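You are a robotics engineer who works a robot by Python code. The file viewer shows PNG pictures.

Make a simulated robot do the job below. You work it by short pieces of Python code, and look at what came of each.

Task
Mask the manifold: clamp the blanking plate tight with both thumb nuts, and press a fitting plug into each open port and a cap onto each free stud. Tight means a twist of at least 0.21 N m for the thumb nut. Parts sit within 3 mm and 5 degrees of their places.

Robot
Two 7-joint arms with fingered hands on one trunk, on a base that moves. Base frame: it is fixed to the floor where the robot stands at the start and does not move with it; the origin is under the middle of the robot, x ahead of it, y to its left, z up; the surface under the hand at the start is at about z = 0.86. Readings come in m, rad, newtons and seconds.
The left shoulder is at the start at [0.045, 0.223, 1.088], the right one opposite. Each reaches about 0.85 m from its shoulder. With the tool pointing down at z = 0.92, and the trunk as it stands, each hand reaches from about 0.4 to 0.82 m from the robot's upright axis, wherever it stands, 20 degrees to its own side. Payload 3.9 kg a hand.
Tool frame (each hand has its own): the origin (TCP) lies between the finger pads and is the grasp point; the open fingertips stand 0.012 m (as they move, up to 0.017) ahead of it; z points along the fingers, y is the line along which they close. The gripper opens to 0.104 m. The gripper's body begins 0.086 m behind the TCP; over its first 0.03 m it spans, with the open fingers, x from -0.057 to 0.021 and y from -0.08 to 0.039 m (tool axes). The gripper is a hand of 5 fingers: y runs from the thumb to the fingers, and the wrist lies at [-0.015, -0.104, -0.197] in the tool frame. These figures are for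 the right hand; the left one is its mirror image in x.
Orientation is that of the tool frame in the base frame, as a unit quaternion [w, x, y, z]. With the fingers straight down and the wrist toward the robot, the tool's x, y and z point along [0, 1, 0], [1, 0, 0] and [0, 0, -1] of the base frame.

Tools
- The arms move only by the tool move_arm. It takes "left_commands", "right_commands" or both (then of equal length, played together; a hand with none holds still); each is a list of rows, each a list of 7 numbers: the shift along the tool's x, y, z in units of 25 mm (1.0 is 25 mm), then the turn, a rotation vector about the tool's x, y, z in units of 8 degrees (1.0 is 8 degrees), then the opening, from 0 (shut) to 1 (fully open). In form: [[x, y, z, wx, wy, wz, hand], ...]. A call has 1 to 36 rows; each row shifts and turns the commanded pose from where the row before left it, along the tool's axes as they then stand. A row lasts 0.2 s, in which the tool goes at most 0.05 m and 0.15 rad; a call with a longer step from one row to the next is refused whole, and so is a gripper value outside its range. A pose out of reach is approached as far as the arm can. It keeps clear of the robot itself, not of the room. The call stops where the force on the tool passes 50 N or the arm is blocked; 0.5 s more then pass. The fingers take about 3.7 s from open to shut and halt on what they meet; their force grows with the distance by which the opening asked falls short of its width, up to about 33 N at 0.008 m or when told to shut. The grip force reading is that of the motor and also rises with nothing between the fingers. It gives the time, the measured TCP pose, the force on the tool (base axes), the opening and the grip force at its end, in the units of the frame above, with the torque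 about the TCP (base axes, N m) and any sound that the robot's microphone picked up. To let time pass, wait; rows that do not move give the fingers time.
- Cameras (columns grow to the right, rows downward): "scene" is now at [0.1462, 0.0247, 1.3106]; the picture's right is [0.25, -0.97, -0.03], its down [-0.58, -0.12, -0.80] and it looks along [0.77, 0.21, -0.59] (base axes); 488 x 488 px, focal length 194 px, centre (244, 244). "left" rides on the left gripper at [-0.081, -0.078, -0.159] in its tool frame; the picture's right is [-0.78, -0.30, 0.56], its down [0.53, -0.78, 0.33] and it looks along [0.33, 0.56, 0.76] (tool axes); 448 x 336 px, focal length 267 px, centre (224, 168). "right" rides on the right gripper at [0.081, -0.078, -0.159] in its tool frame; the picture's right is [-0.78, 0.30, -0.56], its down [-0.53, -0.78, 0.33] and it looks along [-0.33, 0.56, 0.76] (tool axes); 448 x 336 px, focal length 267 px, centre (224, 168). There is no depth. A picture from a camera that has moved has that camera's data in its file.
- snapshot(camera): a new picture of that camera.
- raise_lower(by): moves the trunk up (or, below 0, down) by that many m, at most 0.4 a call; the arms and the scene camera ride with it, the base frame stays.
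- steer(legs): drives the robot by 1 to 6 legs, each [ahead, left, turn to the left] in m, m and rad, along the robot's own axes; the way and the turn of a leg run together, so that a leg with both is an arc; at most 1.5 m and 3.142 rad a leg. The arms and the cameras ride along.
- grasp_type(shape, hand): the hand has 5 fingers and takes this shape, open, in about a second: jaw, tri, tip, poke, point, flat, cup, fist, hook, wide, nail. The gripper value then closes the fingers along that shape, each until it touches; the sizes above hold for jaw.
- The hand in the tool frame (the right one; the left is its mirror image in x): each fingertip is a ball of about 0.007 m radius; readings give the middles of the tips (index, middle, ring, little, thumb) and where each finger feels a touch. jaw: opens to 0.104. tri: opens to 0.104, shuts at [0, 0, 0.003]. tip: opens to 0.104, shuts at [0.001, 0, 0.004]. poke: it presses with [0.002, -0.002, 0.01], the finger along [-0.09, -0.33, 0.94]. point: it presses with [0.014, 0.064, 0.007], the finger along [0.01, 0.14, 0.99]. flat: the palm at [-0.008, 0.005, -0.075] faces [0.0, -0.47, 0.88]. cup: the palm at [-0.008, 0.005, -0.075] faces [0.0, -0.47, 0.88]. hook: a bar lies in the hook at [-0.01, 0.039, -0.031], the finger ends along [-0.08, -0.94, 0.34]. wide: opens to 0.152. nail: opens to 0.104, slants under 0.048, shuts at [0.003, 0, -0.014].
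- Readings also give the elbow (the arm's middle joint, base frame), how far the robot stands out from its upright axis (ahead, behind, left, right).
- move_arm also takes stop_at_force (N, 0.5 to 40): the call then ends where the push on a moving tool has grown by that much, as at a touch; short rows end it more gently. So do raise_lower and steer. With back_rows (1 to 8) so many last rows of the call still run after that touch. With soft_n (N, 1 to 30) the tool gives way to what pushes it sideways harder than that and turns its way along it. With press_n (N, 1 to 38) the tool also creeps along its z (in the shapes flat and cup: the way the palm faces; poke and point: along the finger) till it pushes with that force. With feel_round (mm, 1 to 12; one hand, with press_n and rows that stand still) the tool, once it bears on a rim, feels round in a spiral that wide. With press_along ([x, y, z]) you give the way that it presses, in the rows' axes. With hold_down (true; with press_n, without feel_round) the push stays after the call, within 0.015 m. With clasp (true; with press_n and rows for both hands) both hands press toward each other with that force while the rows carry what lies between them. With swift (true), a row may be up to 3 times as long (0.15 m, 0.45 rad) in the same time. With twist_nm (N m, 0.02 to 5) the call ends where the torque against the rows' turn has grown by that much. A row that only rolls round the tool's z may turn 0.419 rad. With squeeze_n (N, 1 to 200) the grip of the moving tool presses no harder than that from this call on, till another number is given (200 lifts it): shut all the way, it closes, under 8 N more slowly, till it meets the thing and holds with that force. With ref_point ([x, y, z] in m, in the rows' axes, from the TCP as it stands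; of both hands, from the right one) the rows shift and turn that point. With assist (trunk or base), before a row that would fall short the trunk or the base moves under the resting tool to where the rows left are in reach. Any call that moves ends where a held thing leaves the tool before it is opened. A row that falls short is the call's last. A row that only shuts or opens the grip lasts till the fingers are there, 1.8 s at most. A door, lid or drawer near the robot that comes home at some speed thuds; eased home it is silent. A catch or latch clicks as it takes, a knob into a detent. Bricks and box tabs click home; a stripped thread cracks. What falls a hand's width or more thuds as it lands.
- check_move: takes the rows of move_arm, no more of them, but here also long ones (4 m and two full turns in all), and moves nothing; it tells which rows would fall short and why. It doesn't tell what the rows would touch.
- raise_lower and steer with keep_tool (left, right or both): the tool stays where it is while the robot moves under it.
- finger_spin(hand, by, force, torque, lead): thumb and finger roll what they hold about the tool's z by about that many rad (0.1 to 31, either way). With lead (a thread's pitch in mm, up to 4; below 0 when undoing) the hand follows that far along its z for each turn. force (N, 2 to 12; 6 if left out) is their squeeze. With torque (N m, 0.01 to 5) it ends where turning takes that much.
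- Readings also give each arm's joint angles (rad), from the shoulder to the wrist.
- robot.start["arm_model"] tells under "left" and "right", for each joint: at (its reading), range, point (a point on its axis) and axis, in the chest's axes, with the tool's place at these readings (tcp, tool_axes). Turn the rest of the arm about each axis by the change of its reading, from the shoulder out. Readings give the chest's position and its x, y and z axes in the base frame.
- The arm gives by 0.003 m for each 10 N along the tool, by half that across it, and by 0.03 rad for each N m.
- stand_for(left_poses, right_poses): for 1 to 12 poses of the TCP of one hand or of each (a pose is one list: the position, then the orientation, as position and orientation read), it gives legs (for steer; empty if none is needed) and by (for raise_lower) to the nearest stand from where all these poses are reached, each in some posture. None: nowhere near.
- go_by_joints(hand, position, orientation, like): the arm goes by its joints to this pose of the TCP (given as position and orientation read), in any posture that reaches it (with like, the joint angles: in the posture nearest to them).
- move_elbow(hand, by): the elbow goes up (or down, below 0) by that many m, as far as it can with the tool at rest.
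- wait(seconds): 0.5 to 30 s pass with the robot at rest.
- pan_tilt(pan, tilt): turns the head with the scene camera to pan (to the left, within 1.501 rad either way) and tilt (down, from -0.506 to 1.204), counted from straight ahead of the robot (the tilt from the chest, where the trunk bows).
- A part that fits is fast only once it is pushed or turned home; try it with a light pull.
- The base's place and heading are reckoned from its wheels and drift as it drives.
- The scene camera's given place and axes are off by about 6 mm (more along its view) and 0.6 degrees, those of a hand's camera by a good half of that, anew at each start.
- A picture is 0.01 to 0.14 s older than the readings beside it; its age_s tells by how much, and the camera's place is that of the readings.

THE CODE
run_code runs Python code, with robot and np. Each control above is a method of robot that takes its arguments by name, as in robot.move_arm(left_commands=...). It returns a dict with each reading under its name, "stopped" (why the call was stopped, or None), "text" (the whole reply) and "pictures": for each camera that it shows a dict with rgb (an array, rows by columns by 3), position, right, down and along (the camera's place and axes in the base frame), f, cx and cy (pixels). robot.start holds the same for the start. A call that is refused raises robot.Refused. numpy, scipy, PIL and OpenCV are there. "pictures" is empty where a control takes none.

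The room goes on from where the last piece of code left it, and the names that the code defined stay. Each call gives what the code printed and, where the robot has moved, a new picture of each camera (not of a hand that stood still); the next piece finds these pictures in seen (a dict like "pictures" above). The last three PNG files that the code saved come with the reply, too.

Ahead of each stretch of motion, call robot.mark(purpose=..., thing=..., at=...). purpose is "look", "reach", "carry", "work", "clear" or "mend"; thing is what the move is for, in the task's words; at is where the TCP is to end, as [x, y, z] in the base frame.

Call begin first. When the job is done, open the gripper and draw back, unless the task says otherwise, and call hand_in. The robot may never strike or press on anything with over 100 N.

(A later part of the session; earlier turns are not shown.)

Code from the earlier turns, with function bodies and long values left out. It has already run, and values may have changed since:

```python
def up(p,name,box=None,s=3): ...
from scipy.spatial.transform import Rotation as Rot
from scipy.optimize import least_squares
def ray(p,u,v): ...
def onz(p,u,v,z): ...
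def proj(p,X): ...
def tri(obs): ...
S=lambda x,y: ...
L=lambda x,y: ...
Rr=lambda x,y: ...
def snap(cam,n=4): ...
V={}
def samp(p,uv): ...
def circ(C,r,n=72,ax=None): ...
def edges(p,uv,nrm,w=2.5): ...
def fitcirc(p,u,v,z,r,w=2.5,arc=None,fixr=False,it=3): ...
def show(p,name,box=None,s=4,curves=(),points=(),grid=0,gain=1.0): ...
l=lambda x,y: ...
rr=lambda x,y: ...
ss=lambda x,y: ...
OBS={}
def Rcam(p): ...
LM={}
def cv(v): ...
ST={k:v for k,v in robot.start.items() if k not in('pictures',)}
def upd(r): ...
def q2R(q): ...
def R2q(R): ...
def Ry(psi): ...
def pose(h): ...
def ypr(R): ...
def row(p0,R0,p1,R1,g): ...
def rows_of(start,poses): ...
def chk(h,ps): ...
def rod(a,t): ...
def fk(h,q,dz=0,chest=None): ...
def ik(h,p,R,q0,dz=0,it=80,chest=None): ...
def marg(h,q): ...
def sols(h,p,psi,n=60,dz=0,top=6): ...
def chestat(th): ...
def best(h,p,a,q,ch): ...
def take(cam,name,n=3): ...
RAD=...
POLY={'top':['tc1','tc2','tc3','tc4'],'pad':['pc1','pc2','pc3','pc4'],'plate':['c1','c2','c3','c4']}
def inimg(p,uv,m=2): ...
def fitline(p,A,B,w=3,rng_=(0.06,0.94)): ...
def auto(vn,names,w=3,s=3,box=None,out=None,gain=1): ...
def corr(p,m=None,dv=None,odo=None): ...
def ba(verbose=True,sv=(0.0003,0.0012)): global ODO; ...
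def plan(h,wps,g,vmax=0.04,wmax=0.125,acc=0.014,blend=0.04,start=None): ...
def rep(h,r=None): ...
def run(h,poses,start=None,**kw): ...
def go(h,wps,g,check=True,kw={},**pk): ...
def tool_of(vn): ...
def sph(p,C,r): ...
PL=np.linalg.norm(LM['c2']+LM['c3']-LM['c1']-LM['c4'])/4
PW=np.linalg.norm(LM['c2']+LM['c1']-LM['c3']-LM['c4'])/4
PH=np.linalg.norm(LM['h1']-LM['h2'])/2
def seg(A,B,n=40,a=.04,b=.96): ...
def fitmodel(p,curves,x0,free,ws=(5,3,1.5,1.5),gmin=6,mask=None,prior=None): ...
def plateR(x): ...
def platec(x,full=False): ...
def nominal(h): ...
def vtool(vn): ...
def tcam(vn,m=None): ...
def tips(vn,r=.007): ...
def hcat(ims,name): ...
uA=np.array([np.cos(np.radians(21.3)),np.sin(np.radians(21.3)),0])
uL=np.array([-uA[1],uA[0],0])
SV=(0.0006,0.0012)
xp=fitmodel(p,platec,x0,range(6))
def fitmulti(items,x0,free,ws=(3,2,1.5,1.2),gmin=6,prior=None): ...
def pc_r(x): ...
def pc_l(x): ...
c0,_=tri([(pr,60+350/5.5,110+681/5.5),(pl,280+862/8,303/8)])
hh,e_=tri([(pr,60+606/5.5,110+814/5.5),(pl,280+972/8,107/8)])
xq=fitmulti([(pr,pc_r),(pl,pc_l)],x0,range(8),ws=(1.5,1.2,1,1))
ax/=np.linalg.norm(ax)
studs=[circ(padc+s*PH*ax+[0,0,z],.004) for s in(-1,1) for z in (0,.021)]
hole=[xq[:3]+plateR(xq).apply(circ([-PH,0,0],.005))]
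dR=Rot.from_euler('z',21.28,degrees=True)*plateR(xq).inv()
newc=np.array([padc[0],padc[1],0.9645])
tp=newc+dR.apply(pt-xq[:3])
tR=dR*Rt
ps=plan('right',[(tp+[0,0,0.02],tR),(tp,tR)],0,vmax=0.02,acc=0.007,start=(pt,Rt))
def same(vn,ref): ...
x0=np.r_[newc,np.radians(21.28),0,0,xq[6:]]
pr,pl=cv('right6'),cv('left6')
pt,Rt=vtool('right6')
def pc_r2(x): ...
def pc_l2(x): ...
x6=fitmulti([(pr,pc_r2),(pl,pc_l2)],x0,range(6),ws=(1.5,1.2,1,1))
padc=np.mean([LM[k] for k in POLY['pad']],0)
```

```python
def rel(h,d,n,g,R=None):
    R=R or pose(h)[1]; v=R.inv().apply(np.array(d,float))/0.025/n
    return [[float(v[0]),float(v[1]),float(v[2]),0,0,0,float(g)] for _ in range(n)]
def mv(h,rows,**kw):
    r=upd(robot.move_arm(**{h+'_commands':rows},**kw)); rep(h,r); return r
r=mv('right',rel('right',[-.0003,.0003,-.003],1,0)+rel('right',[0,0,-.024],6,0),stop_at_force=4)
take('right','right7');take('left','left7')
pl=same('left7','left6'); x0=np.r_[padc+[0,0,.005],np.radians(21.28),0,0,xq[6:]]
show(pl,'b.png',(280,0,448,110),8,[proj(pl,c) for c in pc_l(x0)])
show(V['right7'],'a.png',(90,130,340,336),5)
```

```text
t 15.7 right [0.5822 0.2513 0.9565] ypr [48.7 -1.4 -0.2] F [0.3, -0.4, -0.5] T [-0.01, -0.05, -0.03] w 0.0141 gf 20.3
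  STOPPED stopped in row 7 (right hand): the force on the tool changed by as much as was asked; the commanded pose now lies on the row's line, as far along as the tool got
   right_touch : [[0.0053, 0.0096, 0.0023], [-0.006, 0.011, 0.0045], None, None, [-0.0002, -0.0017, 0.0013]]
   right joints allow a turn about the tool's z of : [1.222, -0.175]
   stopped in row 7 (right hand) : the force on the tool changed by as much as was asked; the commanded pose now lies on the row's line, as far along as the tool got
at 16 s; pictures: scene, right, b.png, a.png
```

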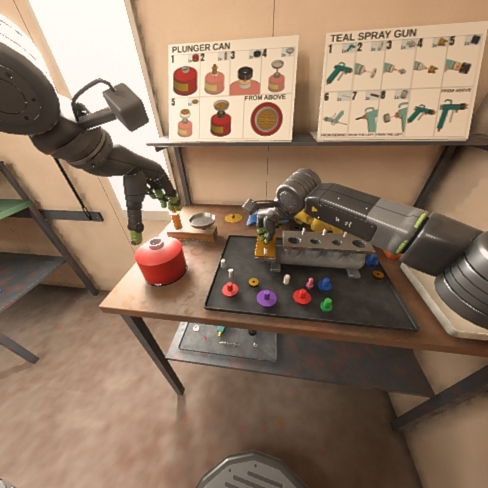

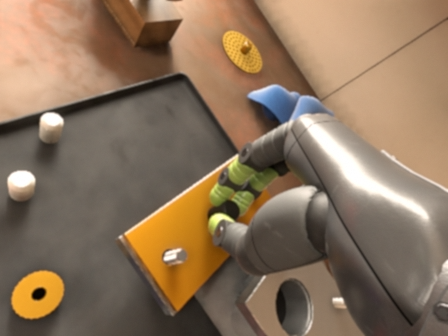

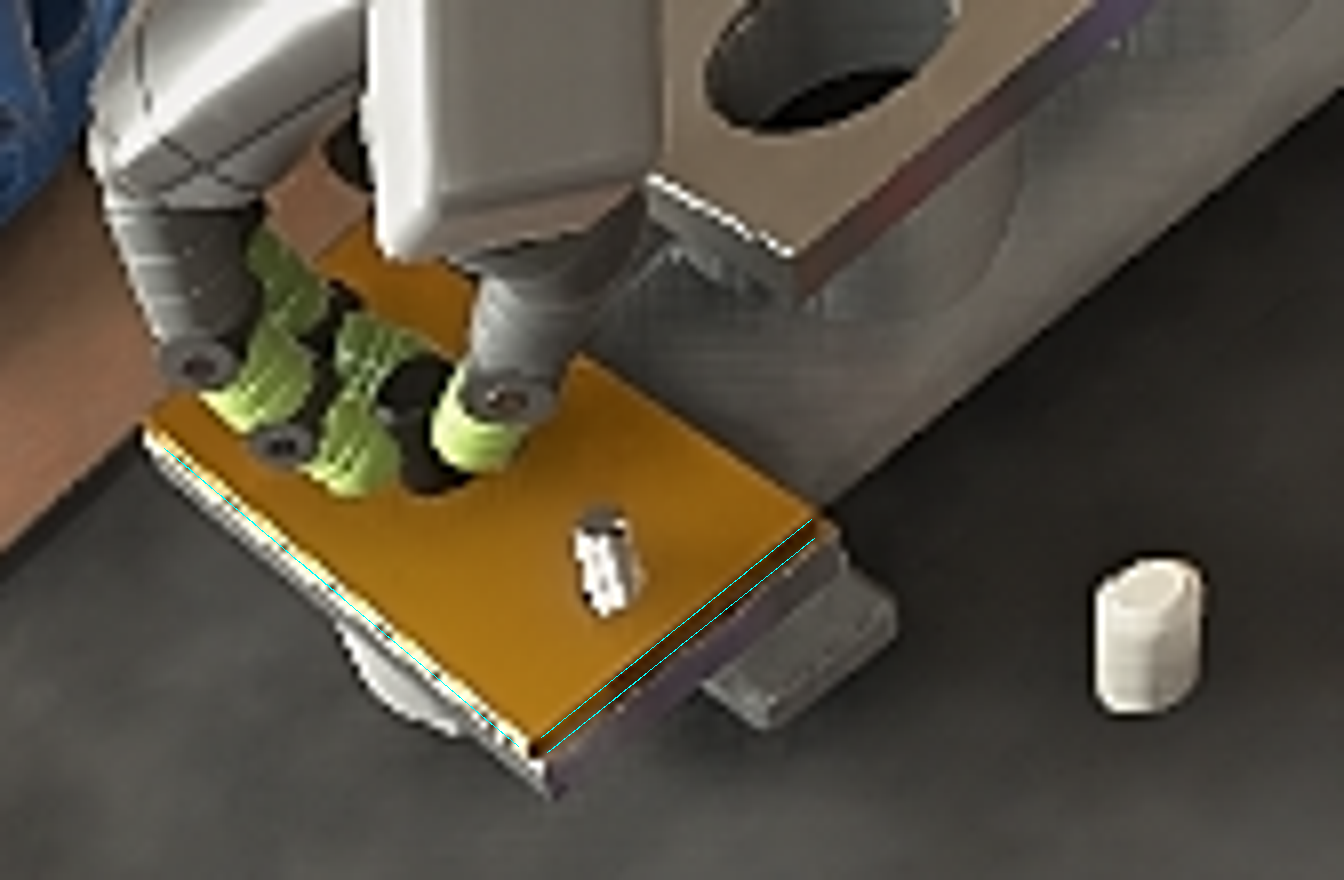

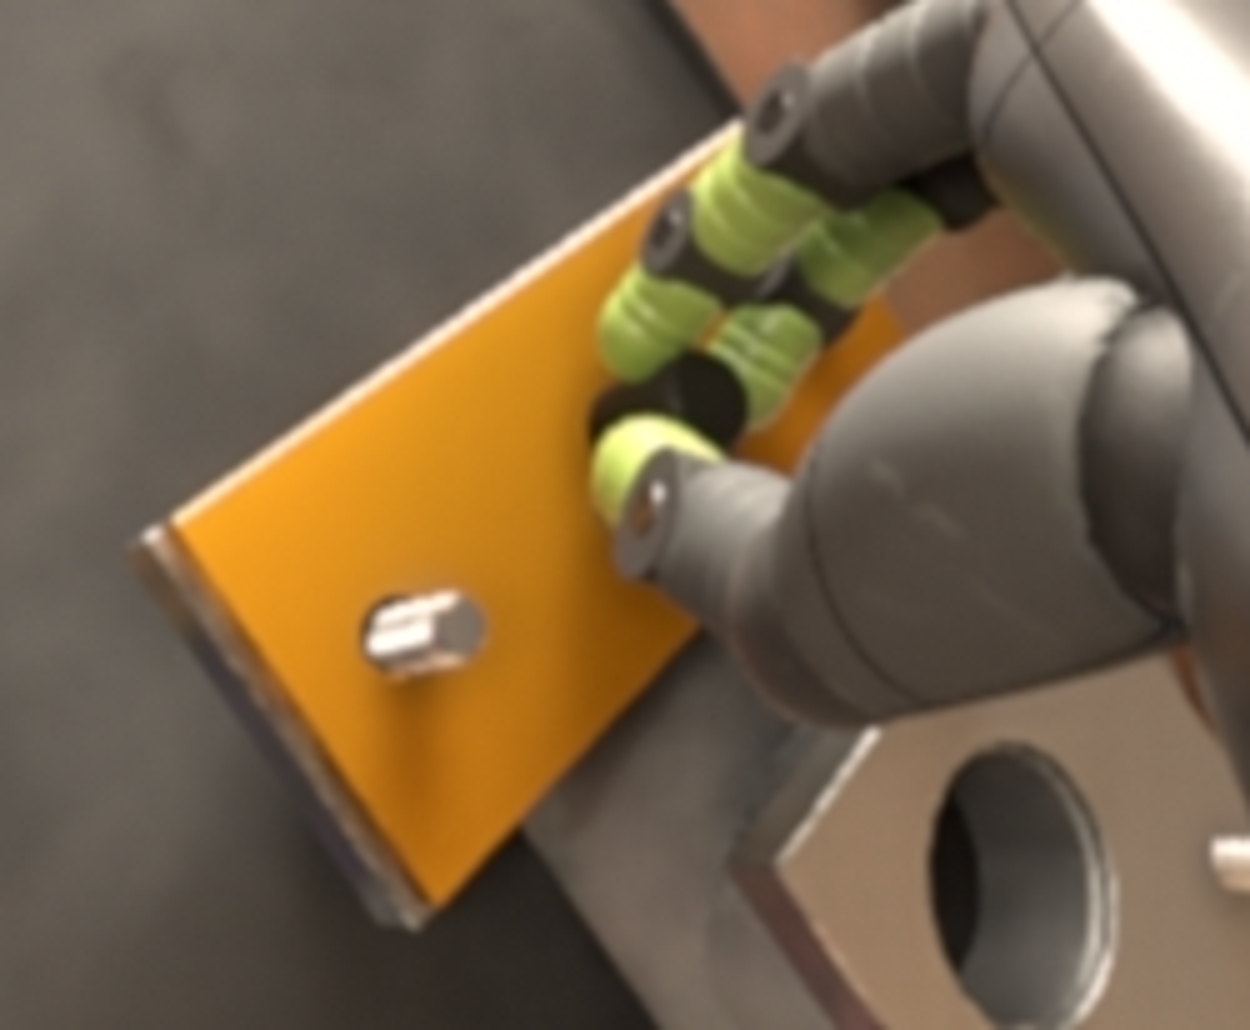

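```python
p0,R0=pose('right')
robot.mark(purpose='clear',thing='blanking plate',at=[float(p0[0]),float(p0[1]),1.02])
ps=[(p0,R0,0.28)]+plan('right',[(p0+[0,0,.04],R0),(p0+[0.003,-.02,.07],45)],0.36,vmax=0.03)
r=run('right',ps)
take('right','right8');take('left','left8')
n2=LM['nut2'].copy()
robot.mark(purpose='reach',thing='thumb nut',at=[float(n2[0]),float(n2[1]),0.878])
r=upd(robot.grasp_type(shape='tip',hand='right')); print(ST['right_fingertips'])
r=go('right',[([n2[0]-.012,n2[1]-.008,1.035],None),([n2[0]-.003,n2[1]-.004,0.975],-5)],0.42)
print(ST['right_fingertips'],ST['right_joint angles'])
take('right','right9');take('scene','scene9');take('left','left9')
show(V['right8'],'a.png',None,3);show(V['right9'],'b.png',None,3);show(V['scene9'],'c.png',(240,150,460,330),5.5)
```

```text
t 18.1 right [0.5847 0.2287 1.026 ] ypr [45.4 -0.2  0.1] F [-0.9, 0.8, 0.8] T [-0.01, 0.0, 0.01] w 0.0383 gf 0.0
   right joints allow a turn about the tool's z of : [1.222, -0.175]
[[0.0014, 0.0583, 0.0016], [-0.0094, -0.0038, -0.0453], [-0.0254, -0.0071, -0.0569], [-0.0363, -0.0084, -0.0625], [0.0002, -0.0594, 0.0018]]
t 22.3 right [ 0.6726 -0.0796  0.9738] ypr [-5.1  0.1 -0.1] F [0.5, -0.3, -1.1] T [-0.02, 0.04, 0.04] w 0.0434 gf 0.1
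   right joints allow a turn about the tool's z of : [1.571, -0.698]
[[0.0002, 0.0301, 0.0038], [-0.0089, -0.0036, -0.0478], [-0.0254, -0.0071, -0.0569], [-0.0359, -0.0074, -0.062], [-0.0003, -0.0298, 0.0025]] [1.915, 0.721, -1.648, 1.499, -1.997, 1.379, -1.983]
at 22 s; pictures: scene, right, a.png, b.png, c.png
```

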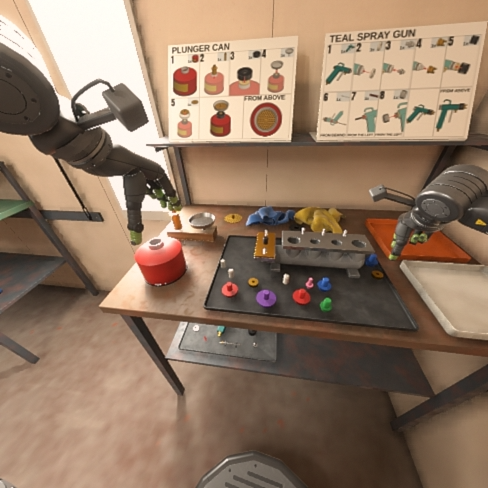

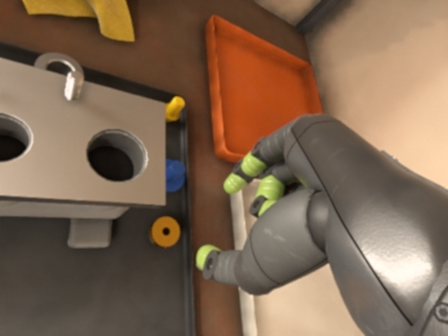

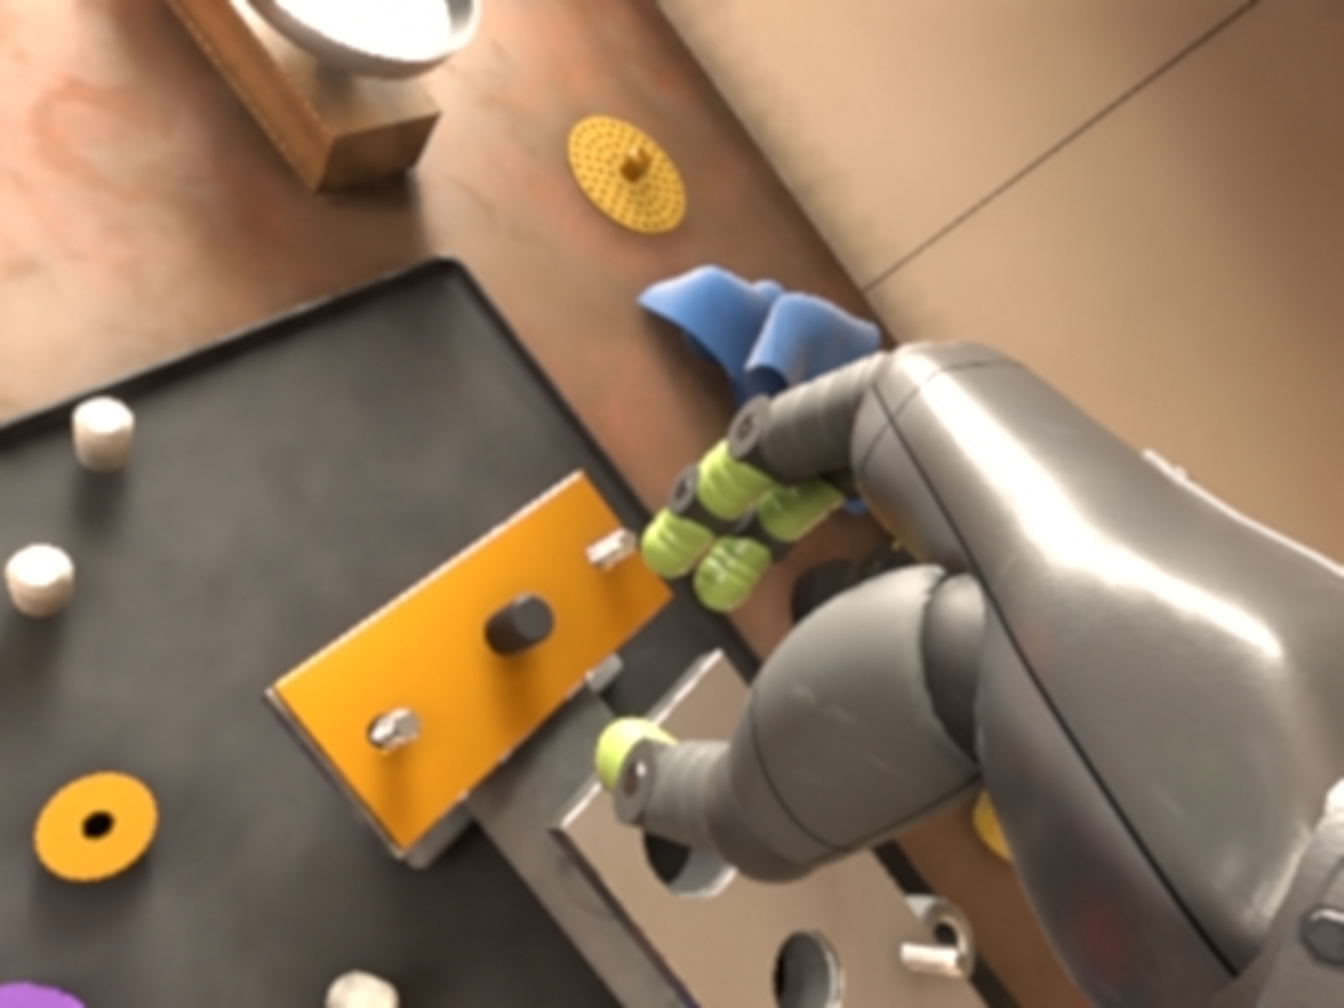

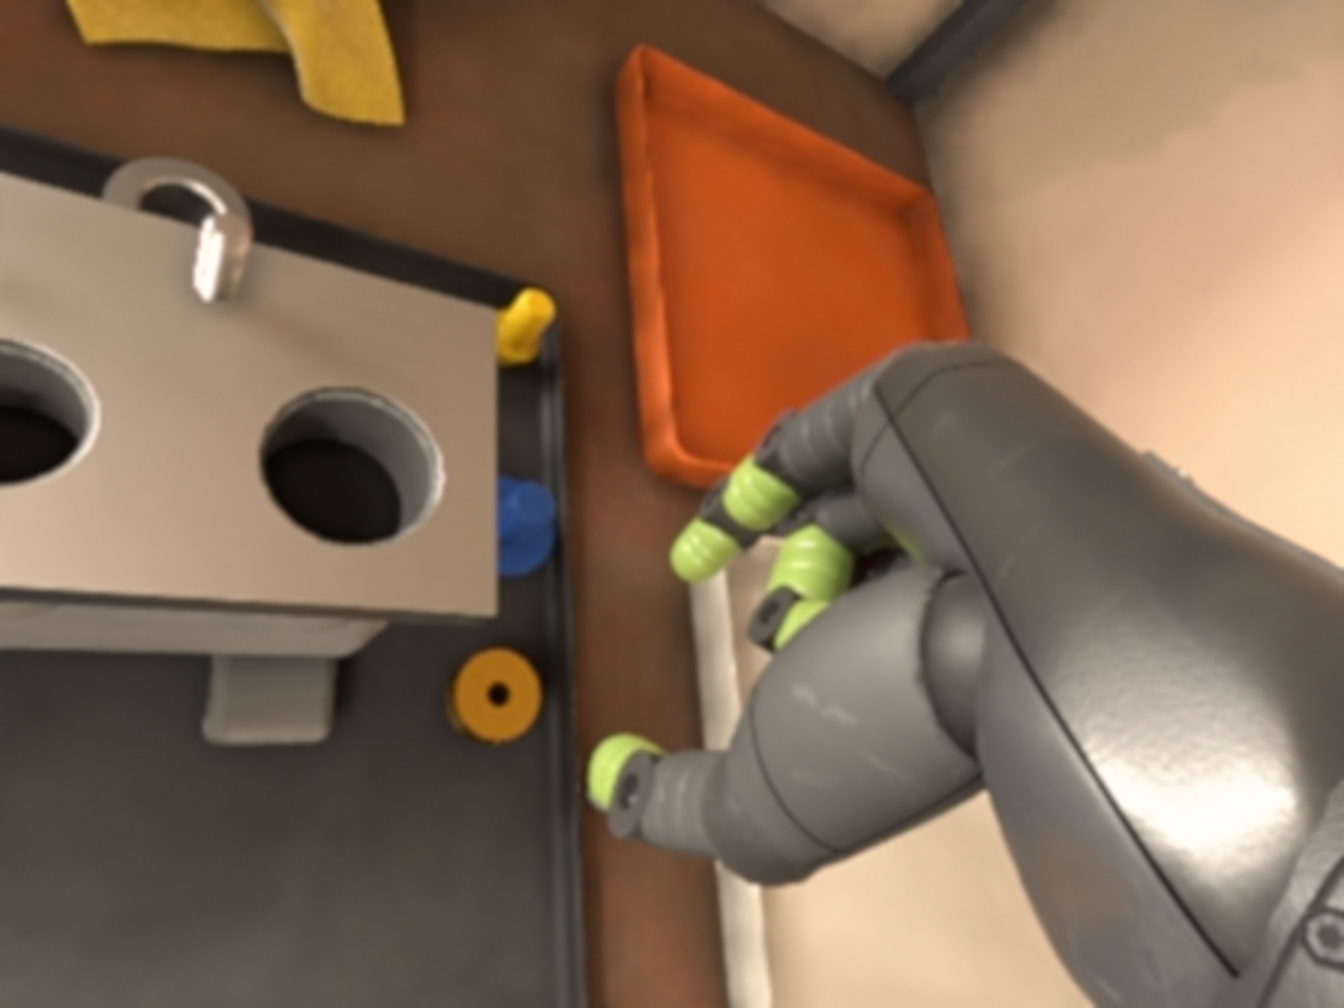

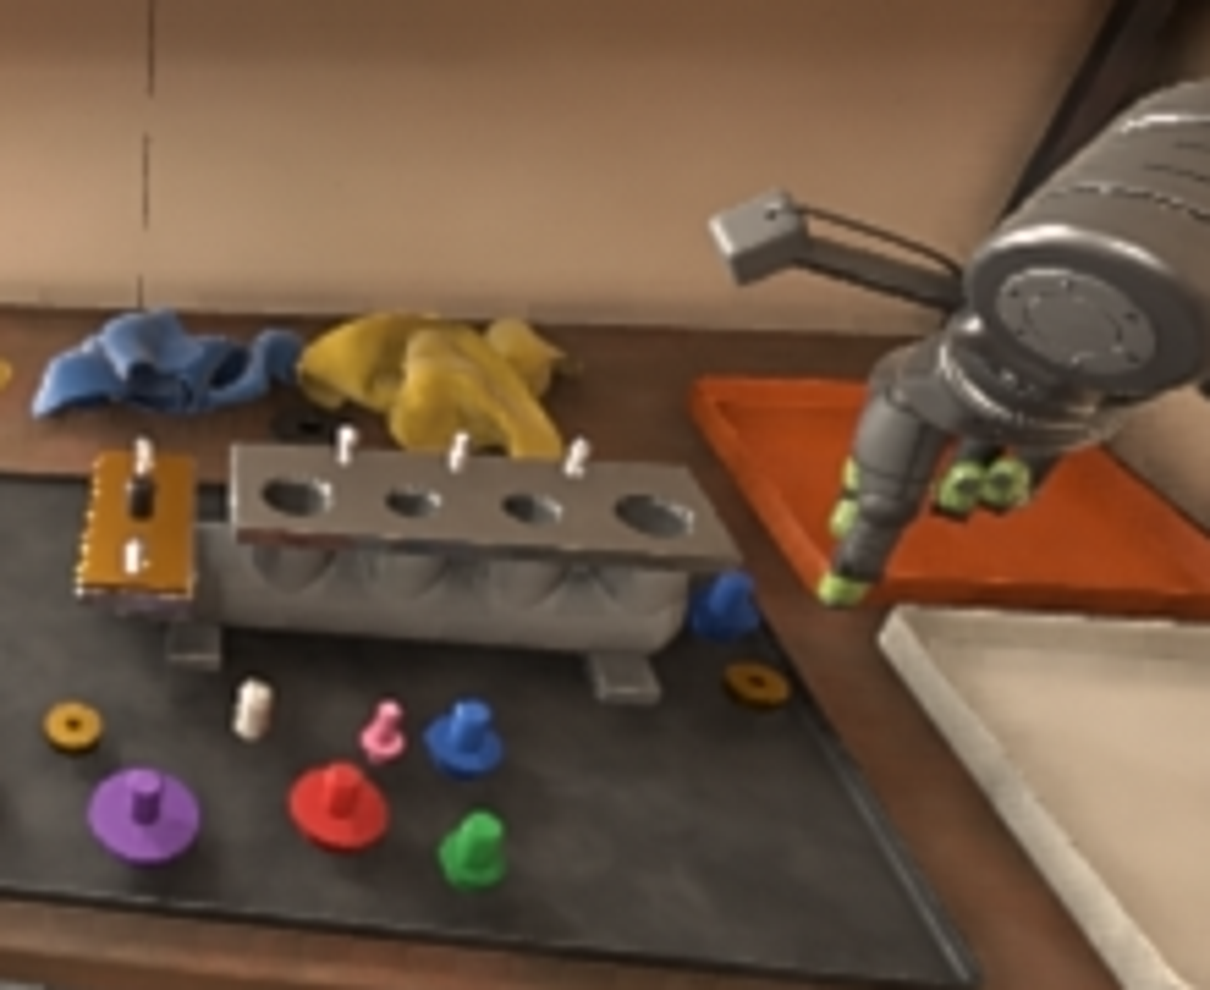

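```python
RAD.update(port1=.019,port4=.019,port2=.015,port3=.015)
auto('right9',['nut2','port4','port3','top'],w=3,out='/tmp/x.jpg')
auto('right8',['nut1'],w=3,out='/tmp/x.jpg');auto('right7',['nut1'],w=3,out='/tmp/x.jpg')
OBS['right8','tc2']=(560/3,828/3,0.6);OBS['right8','tc1']=(721/3,651/3,0.6)
f=fitcirc(cv('right9'),508/3,526/3,LM['blue1f'][2],.0182,w=2,arc=[(10,100),(-100,-75)],fixr=True); print(f['C'],f['rms']); OBS['right9','blue2f']=(*f['uv'],0.4)
ba(verbose=['nut2','port4','port3','tc3','tc4','blue2f'],sv=SV)
p=cv('right9'); n2=LM['nut2']
for z in (0.866,0.872,0.878): print('rim',z,[(onz(p,u,232,z)-n2)@uL for u in (184,187,191)])
print('manifold end',(LM['tc3']-n2)@uL,(LM['tc4']-n2)@uL)
print('blue2 in tool',Ry(-5).inv().apply(LM['blue2f']-n2),'tc3',Ry(-5).inv().apply(LM['tc3']-n2))
ims=[]
for vn in ['right9','right3','right4']:
    p=cv(vn); c=proj(p,n2); ims.append(show(p,None,(c[0]-28,c[1]-35,c[0]+32,c[1]+35),8,[proj(p,circ(n2-[0,0,z],.015)) for z in (0,.012)],gain=1.8))
hcat(ims,'a.png')
p=cv('right9');show(p,'b.png',(0,50,230,260),5,[proj(p,circ(LM[n],RAD[n])) for n in ['port3','port4','blue2f']]+[proj(p,circ(LM['blue2f']+[0,0,.018],.008))],gain=1.4)
```

```text
right9 nut2 [ 0.7 -0.4] d=29.4 rms 0.09px 
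right9 port4 [1.7 0. ] d=37.7 rms 0.18px 
out port3
right9 tc3 [-0.  -1.1] 50 16
right9 tc4 [-0.  -0.7] 19 50
right8 nut1 [0.3 1.1] d=29.1 rms 0.07px 
right7 nut1 [0.1 0.9] d=28.8 rms 0.07px 
[ 0.7318 -0.0568  0.8804] 0.12188522978217632
cost 120.9 dof 253 odo [-0.4512  1.2661 -2.8902]
scene [-4.   4.  -4.7 -7.  -5.7 -6.2] +- [1.7 2.4 1.6 3.3 3.2 2.2]
left [-1.5 -1.1  0.5 -1.6 -3.5  0.5] +- [1.5 1.3 1.8 2.7 2.8 2.5]
right [-0.4  0.   2.1  0.7 -6.4  3.1] +- [1.3 1.  1.7 2.2 2.  2.3]
blue2f [ 0.7311 -0.0564  0.8804] [1.2 1.1 2.3]
nut2 [ 0.6754 -0.0747  0.8794] [1.  1.  2.2]
port3 [0.6644 0.0592 0.9586] [0.9 0.9 2.2]
port4 [0.6866 0.0012 0.9586] [1.  1.  2.2]
tc3 [ 0.669  -0.0423  0.9586] [0.9 1.  2.2]
tc4 [ 0.7474 -0.012   0.9586] [1.1 1.1 2.2]
  big resid left1 pc1 [-0.9  0.6]
rim 0.866 [np.float64(-0.025642343711553765), np.float64(-0.029200649404645704), np.float64(-0.03402023918119417)]
rim 0.872 [np.float64(-0.022736221408899766), np.float64(-0.026214213140959966), np.float64(-0.030925020710781678)]
rim 0.878 [np.float64(-0.019830099106245818), np.float64(-0.023227776877274238), np.float64(-0.027829802240369184)]
manifold end 0.0325203767962483 0.03230852051514822
blue2 in tool [ 0.0231  0.0539 -0.0009] tc3 [ 0.0317 -0.0093 -0.0791]
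at 22 s; pictures: a.png, b.png
```

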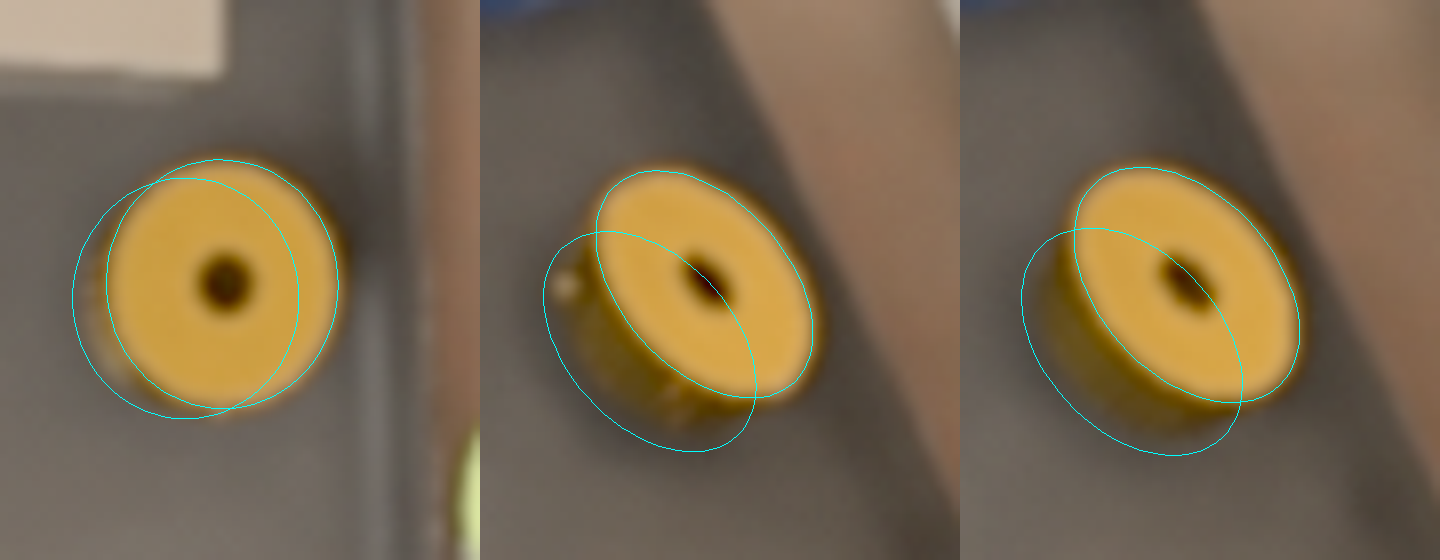

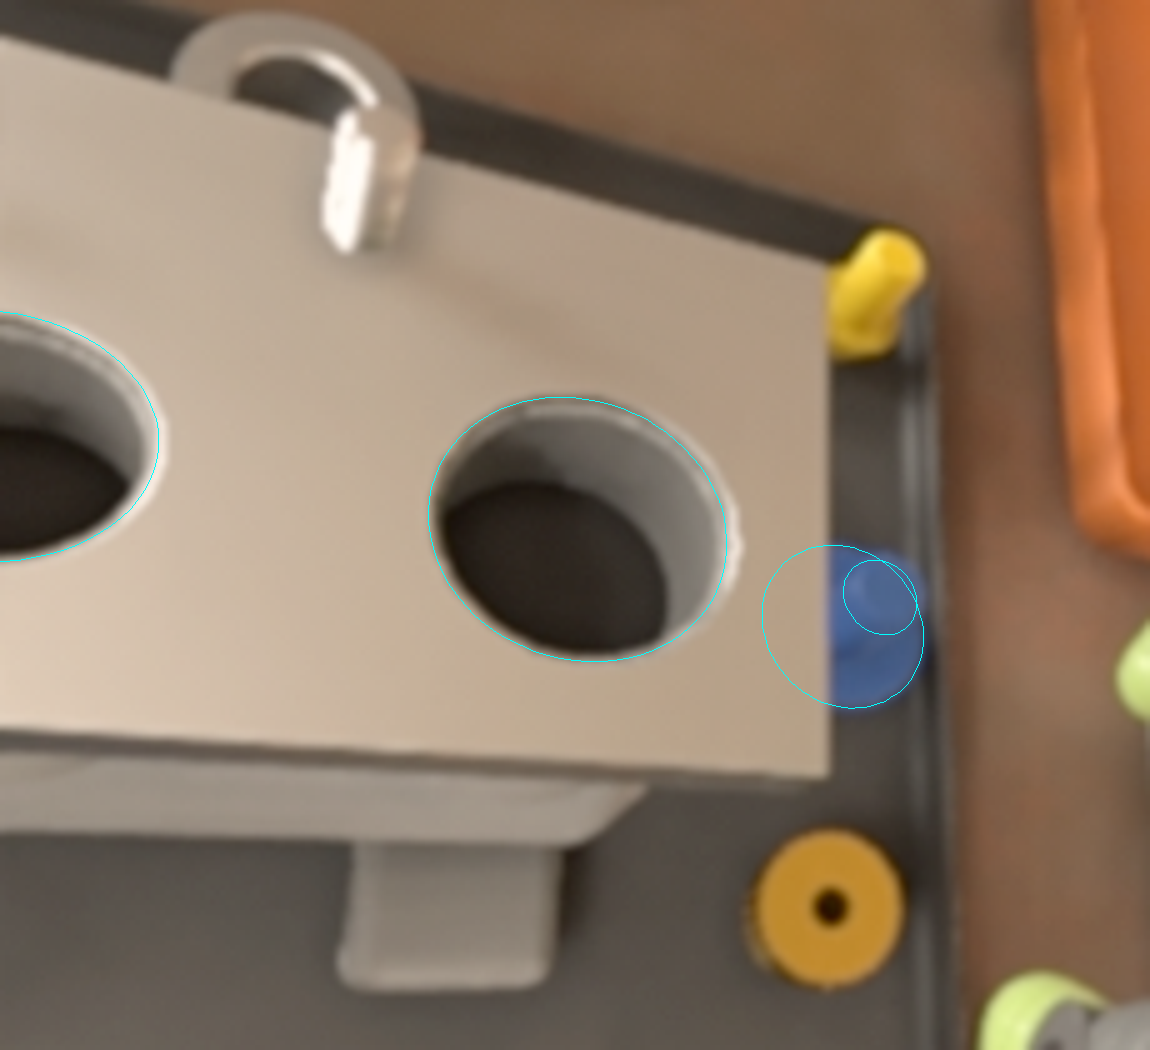

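```python
def onx(p,u,v,x):
    o,d=ray(p,u,v); return o+d*(x-o[0])/d[0]
t9=tcam('right9'); 
for nm,uv,x in [('tip',(694/3,558/3),0),('dip',(728/3,522/3),.002),('pip',(792/3,455/3),.005)]: print(nm,onx(t9,*uv,x))
t2=tcam('right2')
for nm,uv,x in [('tip',(668/3,542/3),0.009),('dipside',(686/3,480/3),.0165),('pipside',(750/3,420/3),.018),('thumb ip side',(627/3,792/3),.010)]: print(nm,onx(t2,*uv,x))
dip=onx(t9,728/3,522/3,.002); tip=np.array([0,.030,.0038]); pip=onx(t9,792/3,455/3,.005)
S_=np.r_[seg(tip,dip,10,0,1),seg(dip,pip,10,0,1)]-[0,.002,0]
fl=np.concatenate([circ(LM['blue2f'],.018),circ(LM['blue2f']+[0,0,.01],.008),circ(LM['blue2f']+[0,0,.02],.008)])
rim=seg(n2-0.023*uL,n2-0.023*uL+0.08*uA,80,0,1); rim[:,2]=0.874
for a in [-15,-10,-5,0,5]:
    W=np.array([n2[0],n2[1],.8775])+Ry(a).apply(S_)
    print(a,[round(1000*np.linalg.norm(W[:,None]-o[None],axis=2).min()-7.5,1) for o in (fl,rim)])
```

```text
tip [0.     0.0293 0.0039]
dip [ 0.002   0.0337 -0.0114]
pip [ 0.005   0.0412 -0.0361]
tip [0.009  0.0283 0.0028]
dipside [ 0.0165  0.0373 -0.011 ]
pipside [ 0.018   0.0421 -0.036 ]
thumb ip side [ 0.01   -0.0388 -0.0216]
-15 [np.float64(10.8), np.float64(-1.1)]
-10 [np.float64(8.7), np.float64(1.0)]
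-5 [np.float64(6.9), np.float64(3.1)]
0 [np.float64(5.4), np.float64(5.3)]
5 [np.float64(4.2), np.float64(7.7)]
at 22 s; pictures: none, as the robot has not moved
```

```python
s0=vtool('right9'); print(s0[0],ypr(s0[1]))
tg=np.array([n2[0],n2[1],0.8875])
ps=plan('right',[(tg+[0,0,.03],0),(tg,0)],0.42,vmax=0.022,acc=0.008,start=s0)
r=run('right',ps,start=s0)
take('right','right10')
auto('right10',['nut2'],w=4,out='/tmp/x.jpg')
show(cv('right10'),'a.png',None,3,tips('right10')+[proj(cv('right10'),circ(LM[n],RAD[n])) for n in ['nut2','blue2f','port4']])
```

```text
[ 0.6719 -0.0798  0.9747] [-5.1194  0.014  -0.0718]
t 23.9 right [ 0.6761 -0.0731  0.8885] ypr [-0.2  0.2  0.3] F [0.0, 0.2, -0.1] T [-0.02, 0.04, 0.02] w 0.0434 gf 0.0
   right joints allow a turn about the tool's z of : [1.745, -0.698]
right10 nut2 [-0.1  1.5] d=29.2 rms 0.11px
at 24 s; pictures: scene, right, a.png
```

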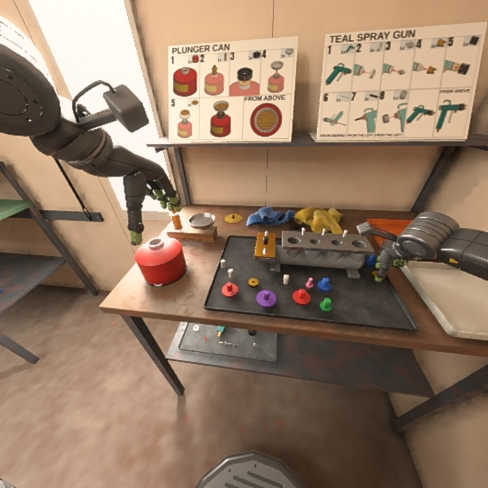

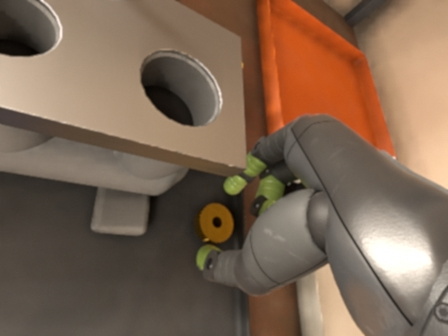

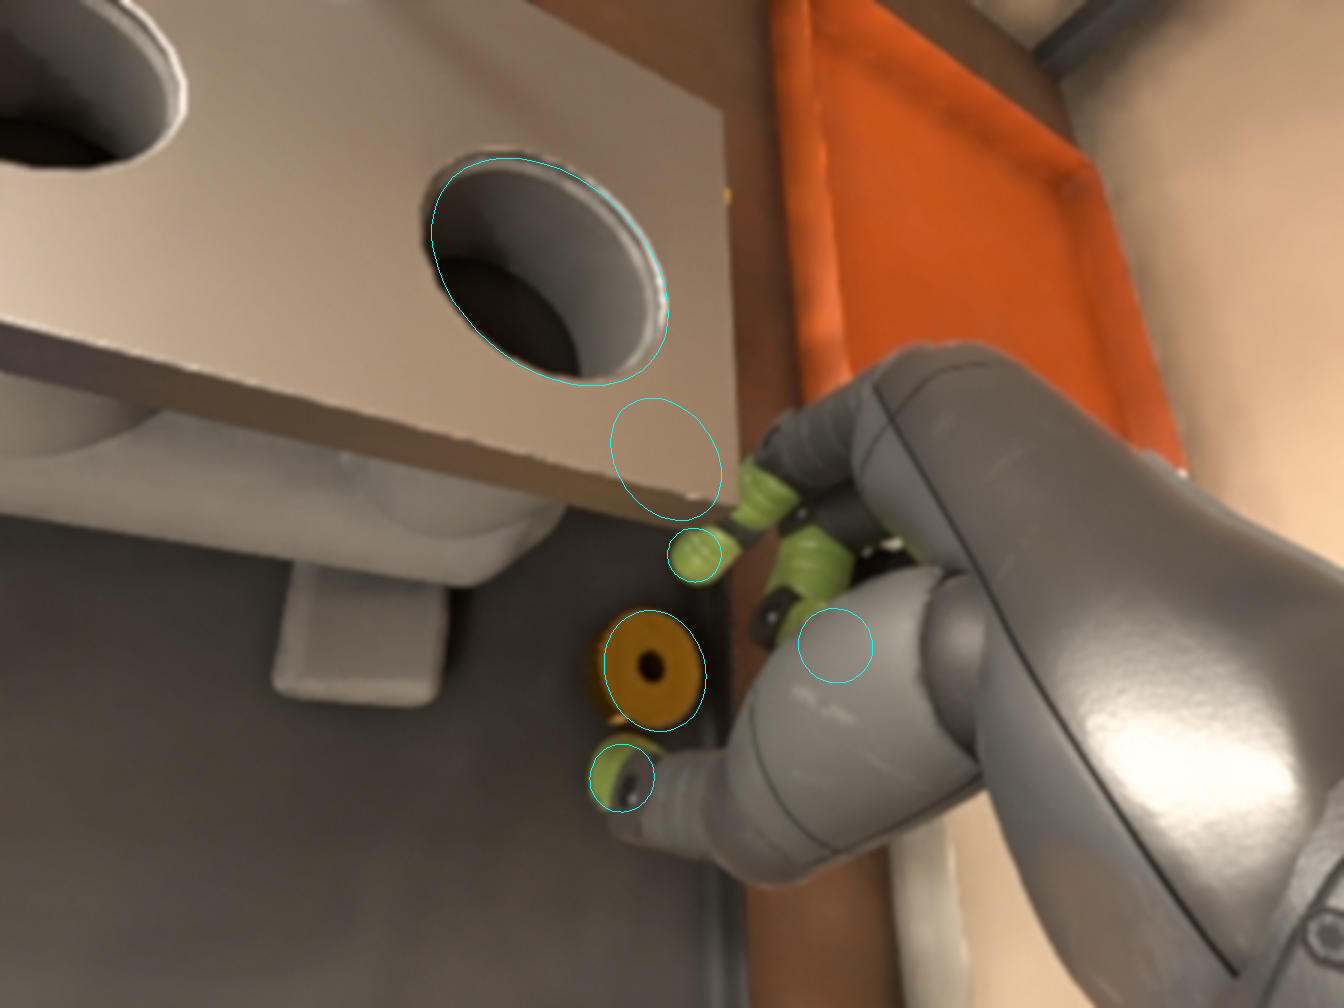

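```python
auto('right10',['port4'],w=4,out='/tmp/x.jpg')
OBS['right10','tc3']=(739/3,506/3,0.7);OBS['right10','tc4']=(722/3,108/3,0.7)
ba(verbose=['nut2','port4'],sv=SV)
s0=vtool('right10'); n2=LM['nut2']; d=s0[1].inv().apply(n2-s0[0]); print(s0[0],'nut top in tool',d)
dz=d[2]+0.005-0.003
assert abs(d[0])<.003 and abs(d[1])<.003 and 0.008<dz<0.014
rows=[[d[0]/.025/2,d[1]/.025/2,dz/.025/3,0,0,0,0.38]]*2+[[0,0,dz/.025/3,0,0,0,0.38]]
r=mv('right',[[float(x) for x in w] for w in rows],stop_at_force=4)
print(ST['right_fingertips'])
take('right','right11')
t=tcam('right11')
show(t,'a.png',(170,140,290,290),7,tips('right11')+[proj(t,circ([0,0,-.002],.0148))],gain=1.4)
```

```text
right10 port4 [0.1 1.7] d=37.8 rms 0.27px 
cost 137.6 dof 261 odo [-0.3808  1.2426 -2.7344]
scene [-3.7  4.  -4.5 -6.9 -6.6 -6.6] +- [1.7 2.3 1.6 3.3 3.2 2.2]
left [-1.4 -1.1  0.4 -2.1 -3.8 -0. ] +- [1.5 1.3 1.8 2.7 2.9 2.4]
right [-0.2  0.4  1.9  2.1 -7.4  3. ] +- [1.3 1.  1.7 2.1 2.  2.3]
nut2 [ 0.6752 -0.0741  0.8799] [0.9 0.9 2.2]
port4 [0.6864 0.0016 0.9589] [0.9 0.9 2.2]
  big resid left1 pc1 [-0.9  0.6]
[ 0.6757 -0.0731  0.8891] nut top in tool [-0.0011 -0.0005  0.0091]
t 25.1 right [ 0.6748 -0.0748  0.8773] ypr [-0.2  0.2  0.3] F [0.0, -0.6, -0.1] T [-0.01, 0.01, -0.03] w 0.0394 gf 0.0
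   right joints allow a turn about the tool's z of : [1.745, -0.698]
[[-0.0006, 0.028, 0.0045], [-0.0089, -0.0036, -0.0478], [-0.0247, -0.0073, -0.0546], [-0.0359, -0.0074, -0.062], [0.0003, -0.0272, 0.0025]]
at 25 s; pictures: scene, right, a.png
```

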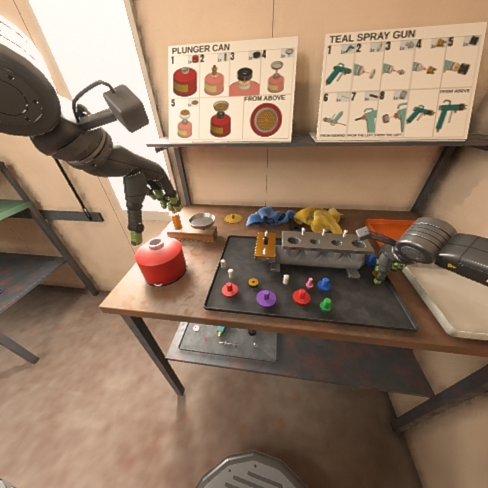

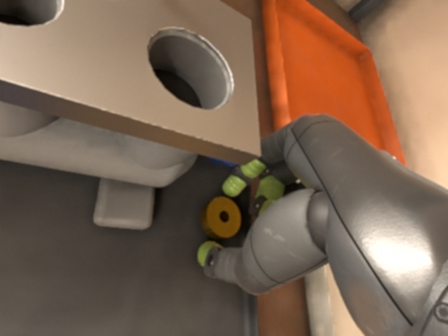

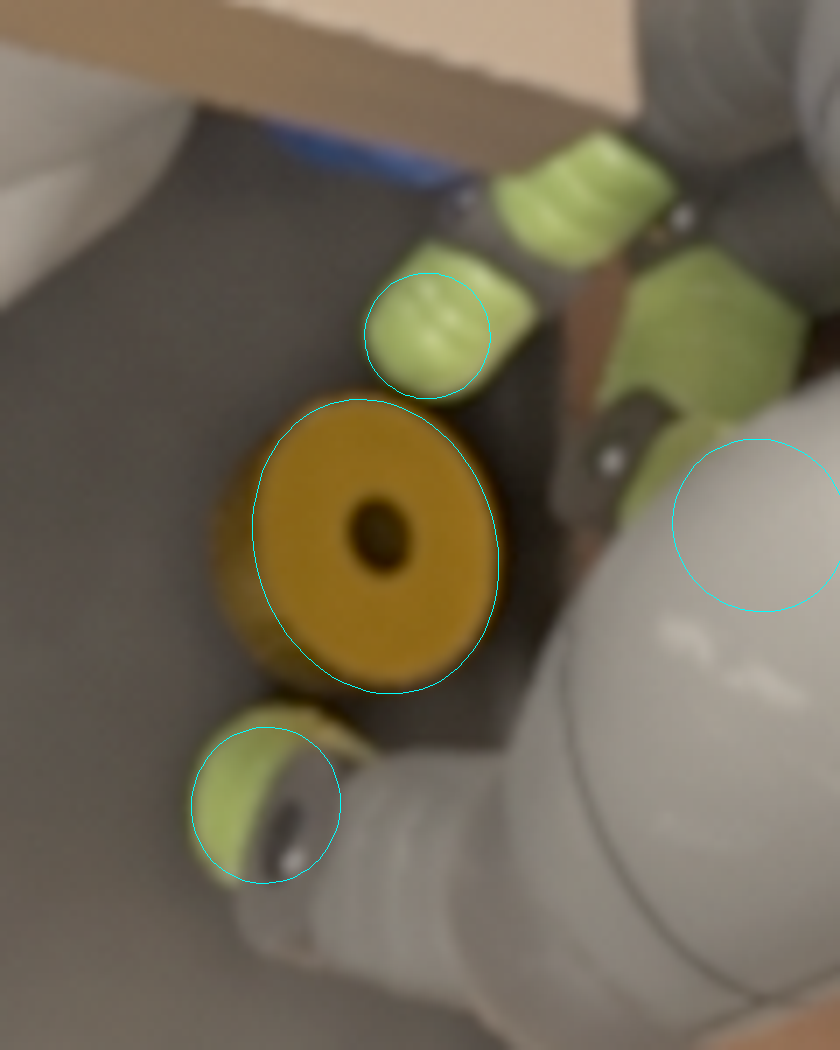

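```python
r=mv('right',[[0,0,0,0,0,0,0]],squeeze_n=10); print(ST['right_fingertips'])
take('right','right12')
def axis_of(x): return Rot.from_rotvec([x[3],x[4],0])
def disc(x,r,z=0,n=72): return x[:3]+axis_of(x).apply(circ([0,0,z],r,n))
def nutfit(vn,x0=(0,0,-.002,0,0),r=.0147,free=range(5),ws=(4,2,1.5,1.2)):
    t=tcam(vn); x=fitmulti([(t,lambda x:[disc(x,r)])],x0,free,ws=ws,gmin=3)
    print('nut top in tool',x[:3],'tilt',np.degrees(x[3:5])); c=proj(t,x[:3])
    return x,show(t,None,(c[0]-45,c[1]-55,c[0]+45,c[1]+60),7,[proj(t,disc(x,r)),proj(t,disc(x,r,.010)),proj(t,disc(x,.004))],gain=1.4)
x11,i1=nutfit('right11');x12,i2=nutfit('right12');hcat([i1,i2],'a.png')
```

```text
t 26.6 right [ 0.6748 -0.0748  0.8768] ypr [-0.2  0.2  0.3] F [-0.3, -0.3, -0.2] T [0.03, 0.0, 0.0] w 0.0243 gf 10.2
   left_mean force : [0.01, 0.0, 0.14]
   right_mean force : [0.01, 0.21, 0.2]
   right_touch : [[0.0007, 0.015, 0.0039], None, None, None, [0.0001, -0.0117, 0.0031]]
   right joints allow a turn about the tool's z of : [1.745, -0.698]
[[-0.0006, 0.0192, 0.0046], [-0.0089, -0.0034, -0.0526], [-0.0251, -0.0064, -0.0599], [-0.0354, -0.0075, -0.0657], [0.0003, -0.0178, 0.0033]]
fit n [72] med 0.09 sd [ 0.39  0.38  0.77 11.91 11.93]
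nut top in tool [-0.0009  0.0017  0.0001] tilt [-0.4945 -0.2301]
fit n [72] med 0.17 sd [ 0.55  0.54  1.04 19.01 16.76]
nut top in tool [-0.0016  0.0043  0.0013] tilt [ 1.5042 -2.4565]
at 27 s; pictures: scene, right, a.png
```

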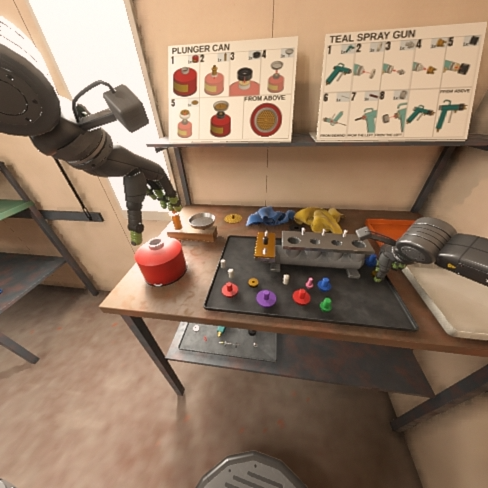

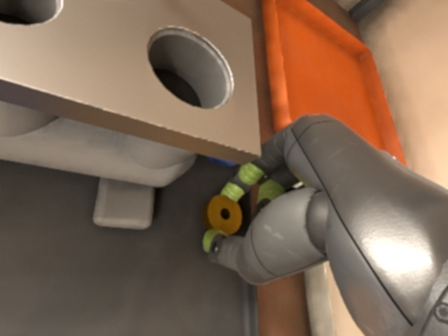

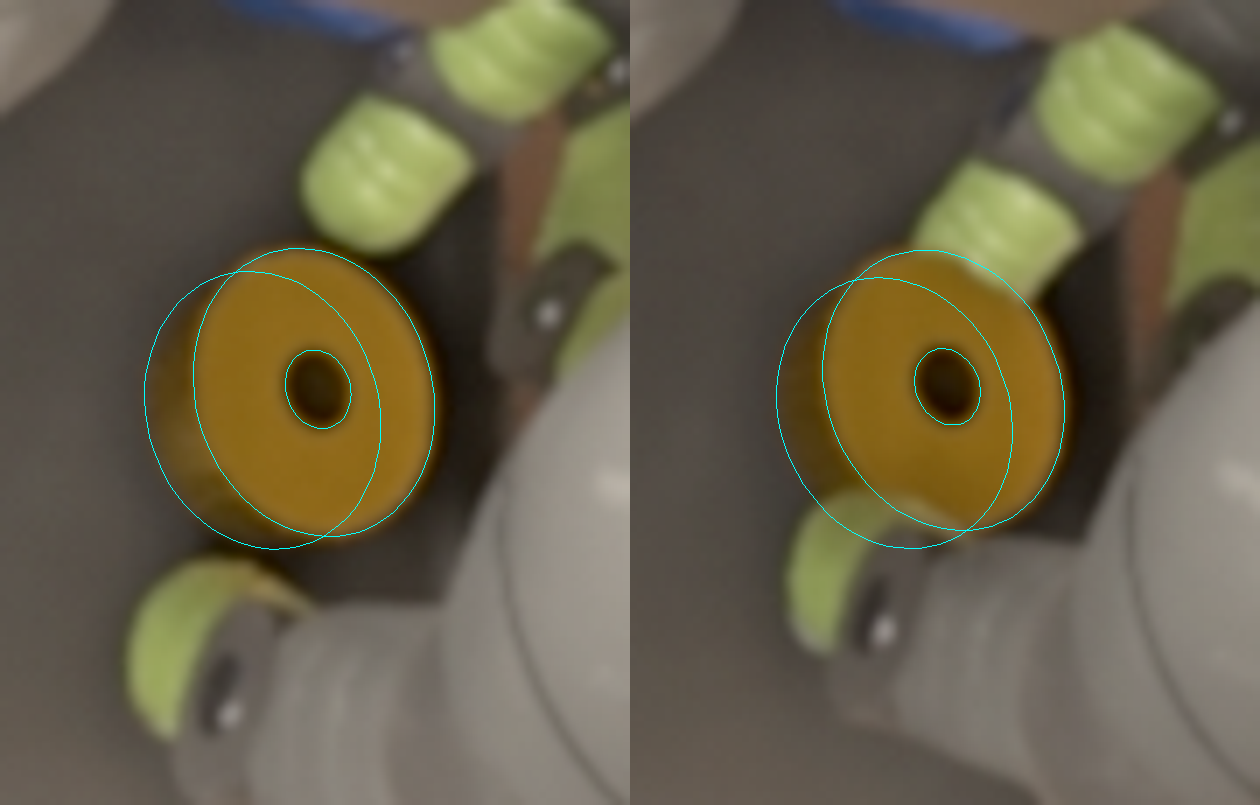

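```python
def studs_pad():
    padc=np.mean([LM[k] for k in POLY['pad']],0); ax=LM['pc1']+LM['pc2']-LM['pc3']-LM['pc4']; ax/=np.linalg.norm(ax)
    return padc-PH*ax,padc+PH*ax
sn,sf=studs_pad(); print(sn,sf)
tg=sn+[0,0,.021+.019]-Ry(50).apply([0.0002,0.002,0])
robot.mark(purpose='carry',thing='thumb nut',at=[float(tg[0]),float(tg[1]),0.963])
p0,R0=pose('right')
r=go('right',[(p0+[0.001,-.003,.125],0),(tg+[0,0,.04],50),(tg,50)],0,blend=0.04)
print(ST['right_fingertips'],ST['right_joint angles'])
take('right','right13');take('left','left13');take('scene','scene13')
x13,i1=nutfit('right13')
stc=lambda s,z0=.005,z1=.021:[circ(s+[0,0,z],.004) for z in (z0,z1)]
pl=same('left13','left6');pr=cv('right13')
show(pl,'b.png',(310,20,400,110),12,[proj(pl,c) for c in stc(sn)],grid=10)
show(pr,'a.png',None,3,[proj(pr,c) for c in stc(sn)+stc(sf)]); i1.save('c.png')
```

```text
[0.543  0.2361 0.9345] [0.6329 0.2713 0.9345]
t 30.4 right [0.5422 0.2359 0.9728] ypr [50.   0.1 -0.4] F [-0.5, 0.3, -0.6] T [0.01, 0.05, 0.0] w 0.0243 gf 9.8
   right_touch : [[0.0018, 0.0148, 0.004], None, None, None, [-0.0001, -0.0118, 0.0029]]
   right joints allow a turn about the tool's z of : [1.571, -0.175]
[[-0.0006, 0.0192, 0.0046], [-0.0075, -0.003, -0.0596], [-0.0251, -0.0045, -0.065], [-0.0373, -0.0068, -0.0694], [0.0003, -0.0178, 0.0033]] [1.852, 0.145, -1.541, 1.293, -1.787, 1.119, -2.536]
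fit n [72] med 0.26 sd [ 0.52  0.49  1.03 48.32 50.5 ]
nut top in tool [-0.     0.003  0.003] tilt [ -9.6478 -22.9011]
at 30 s; pictures: scene, right, b.png, a.png, c.png
```

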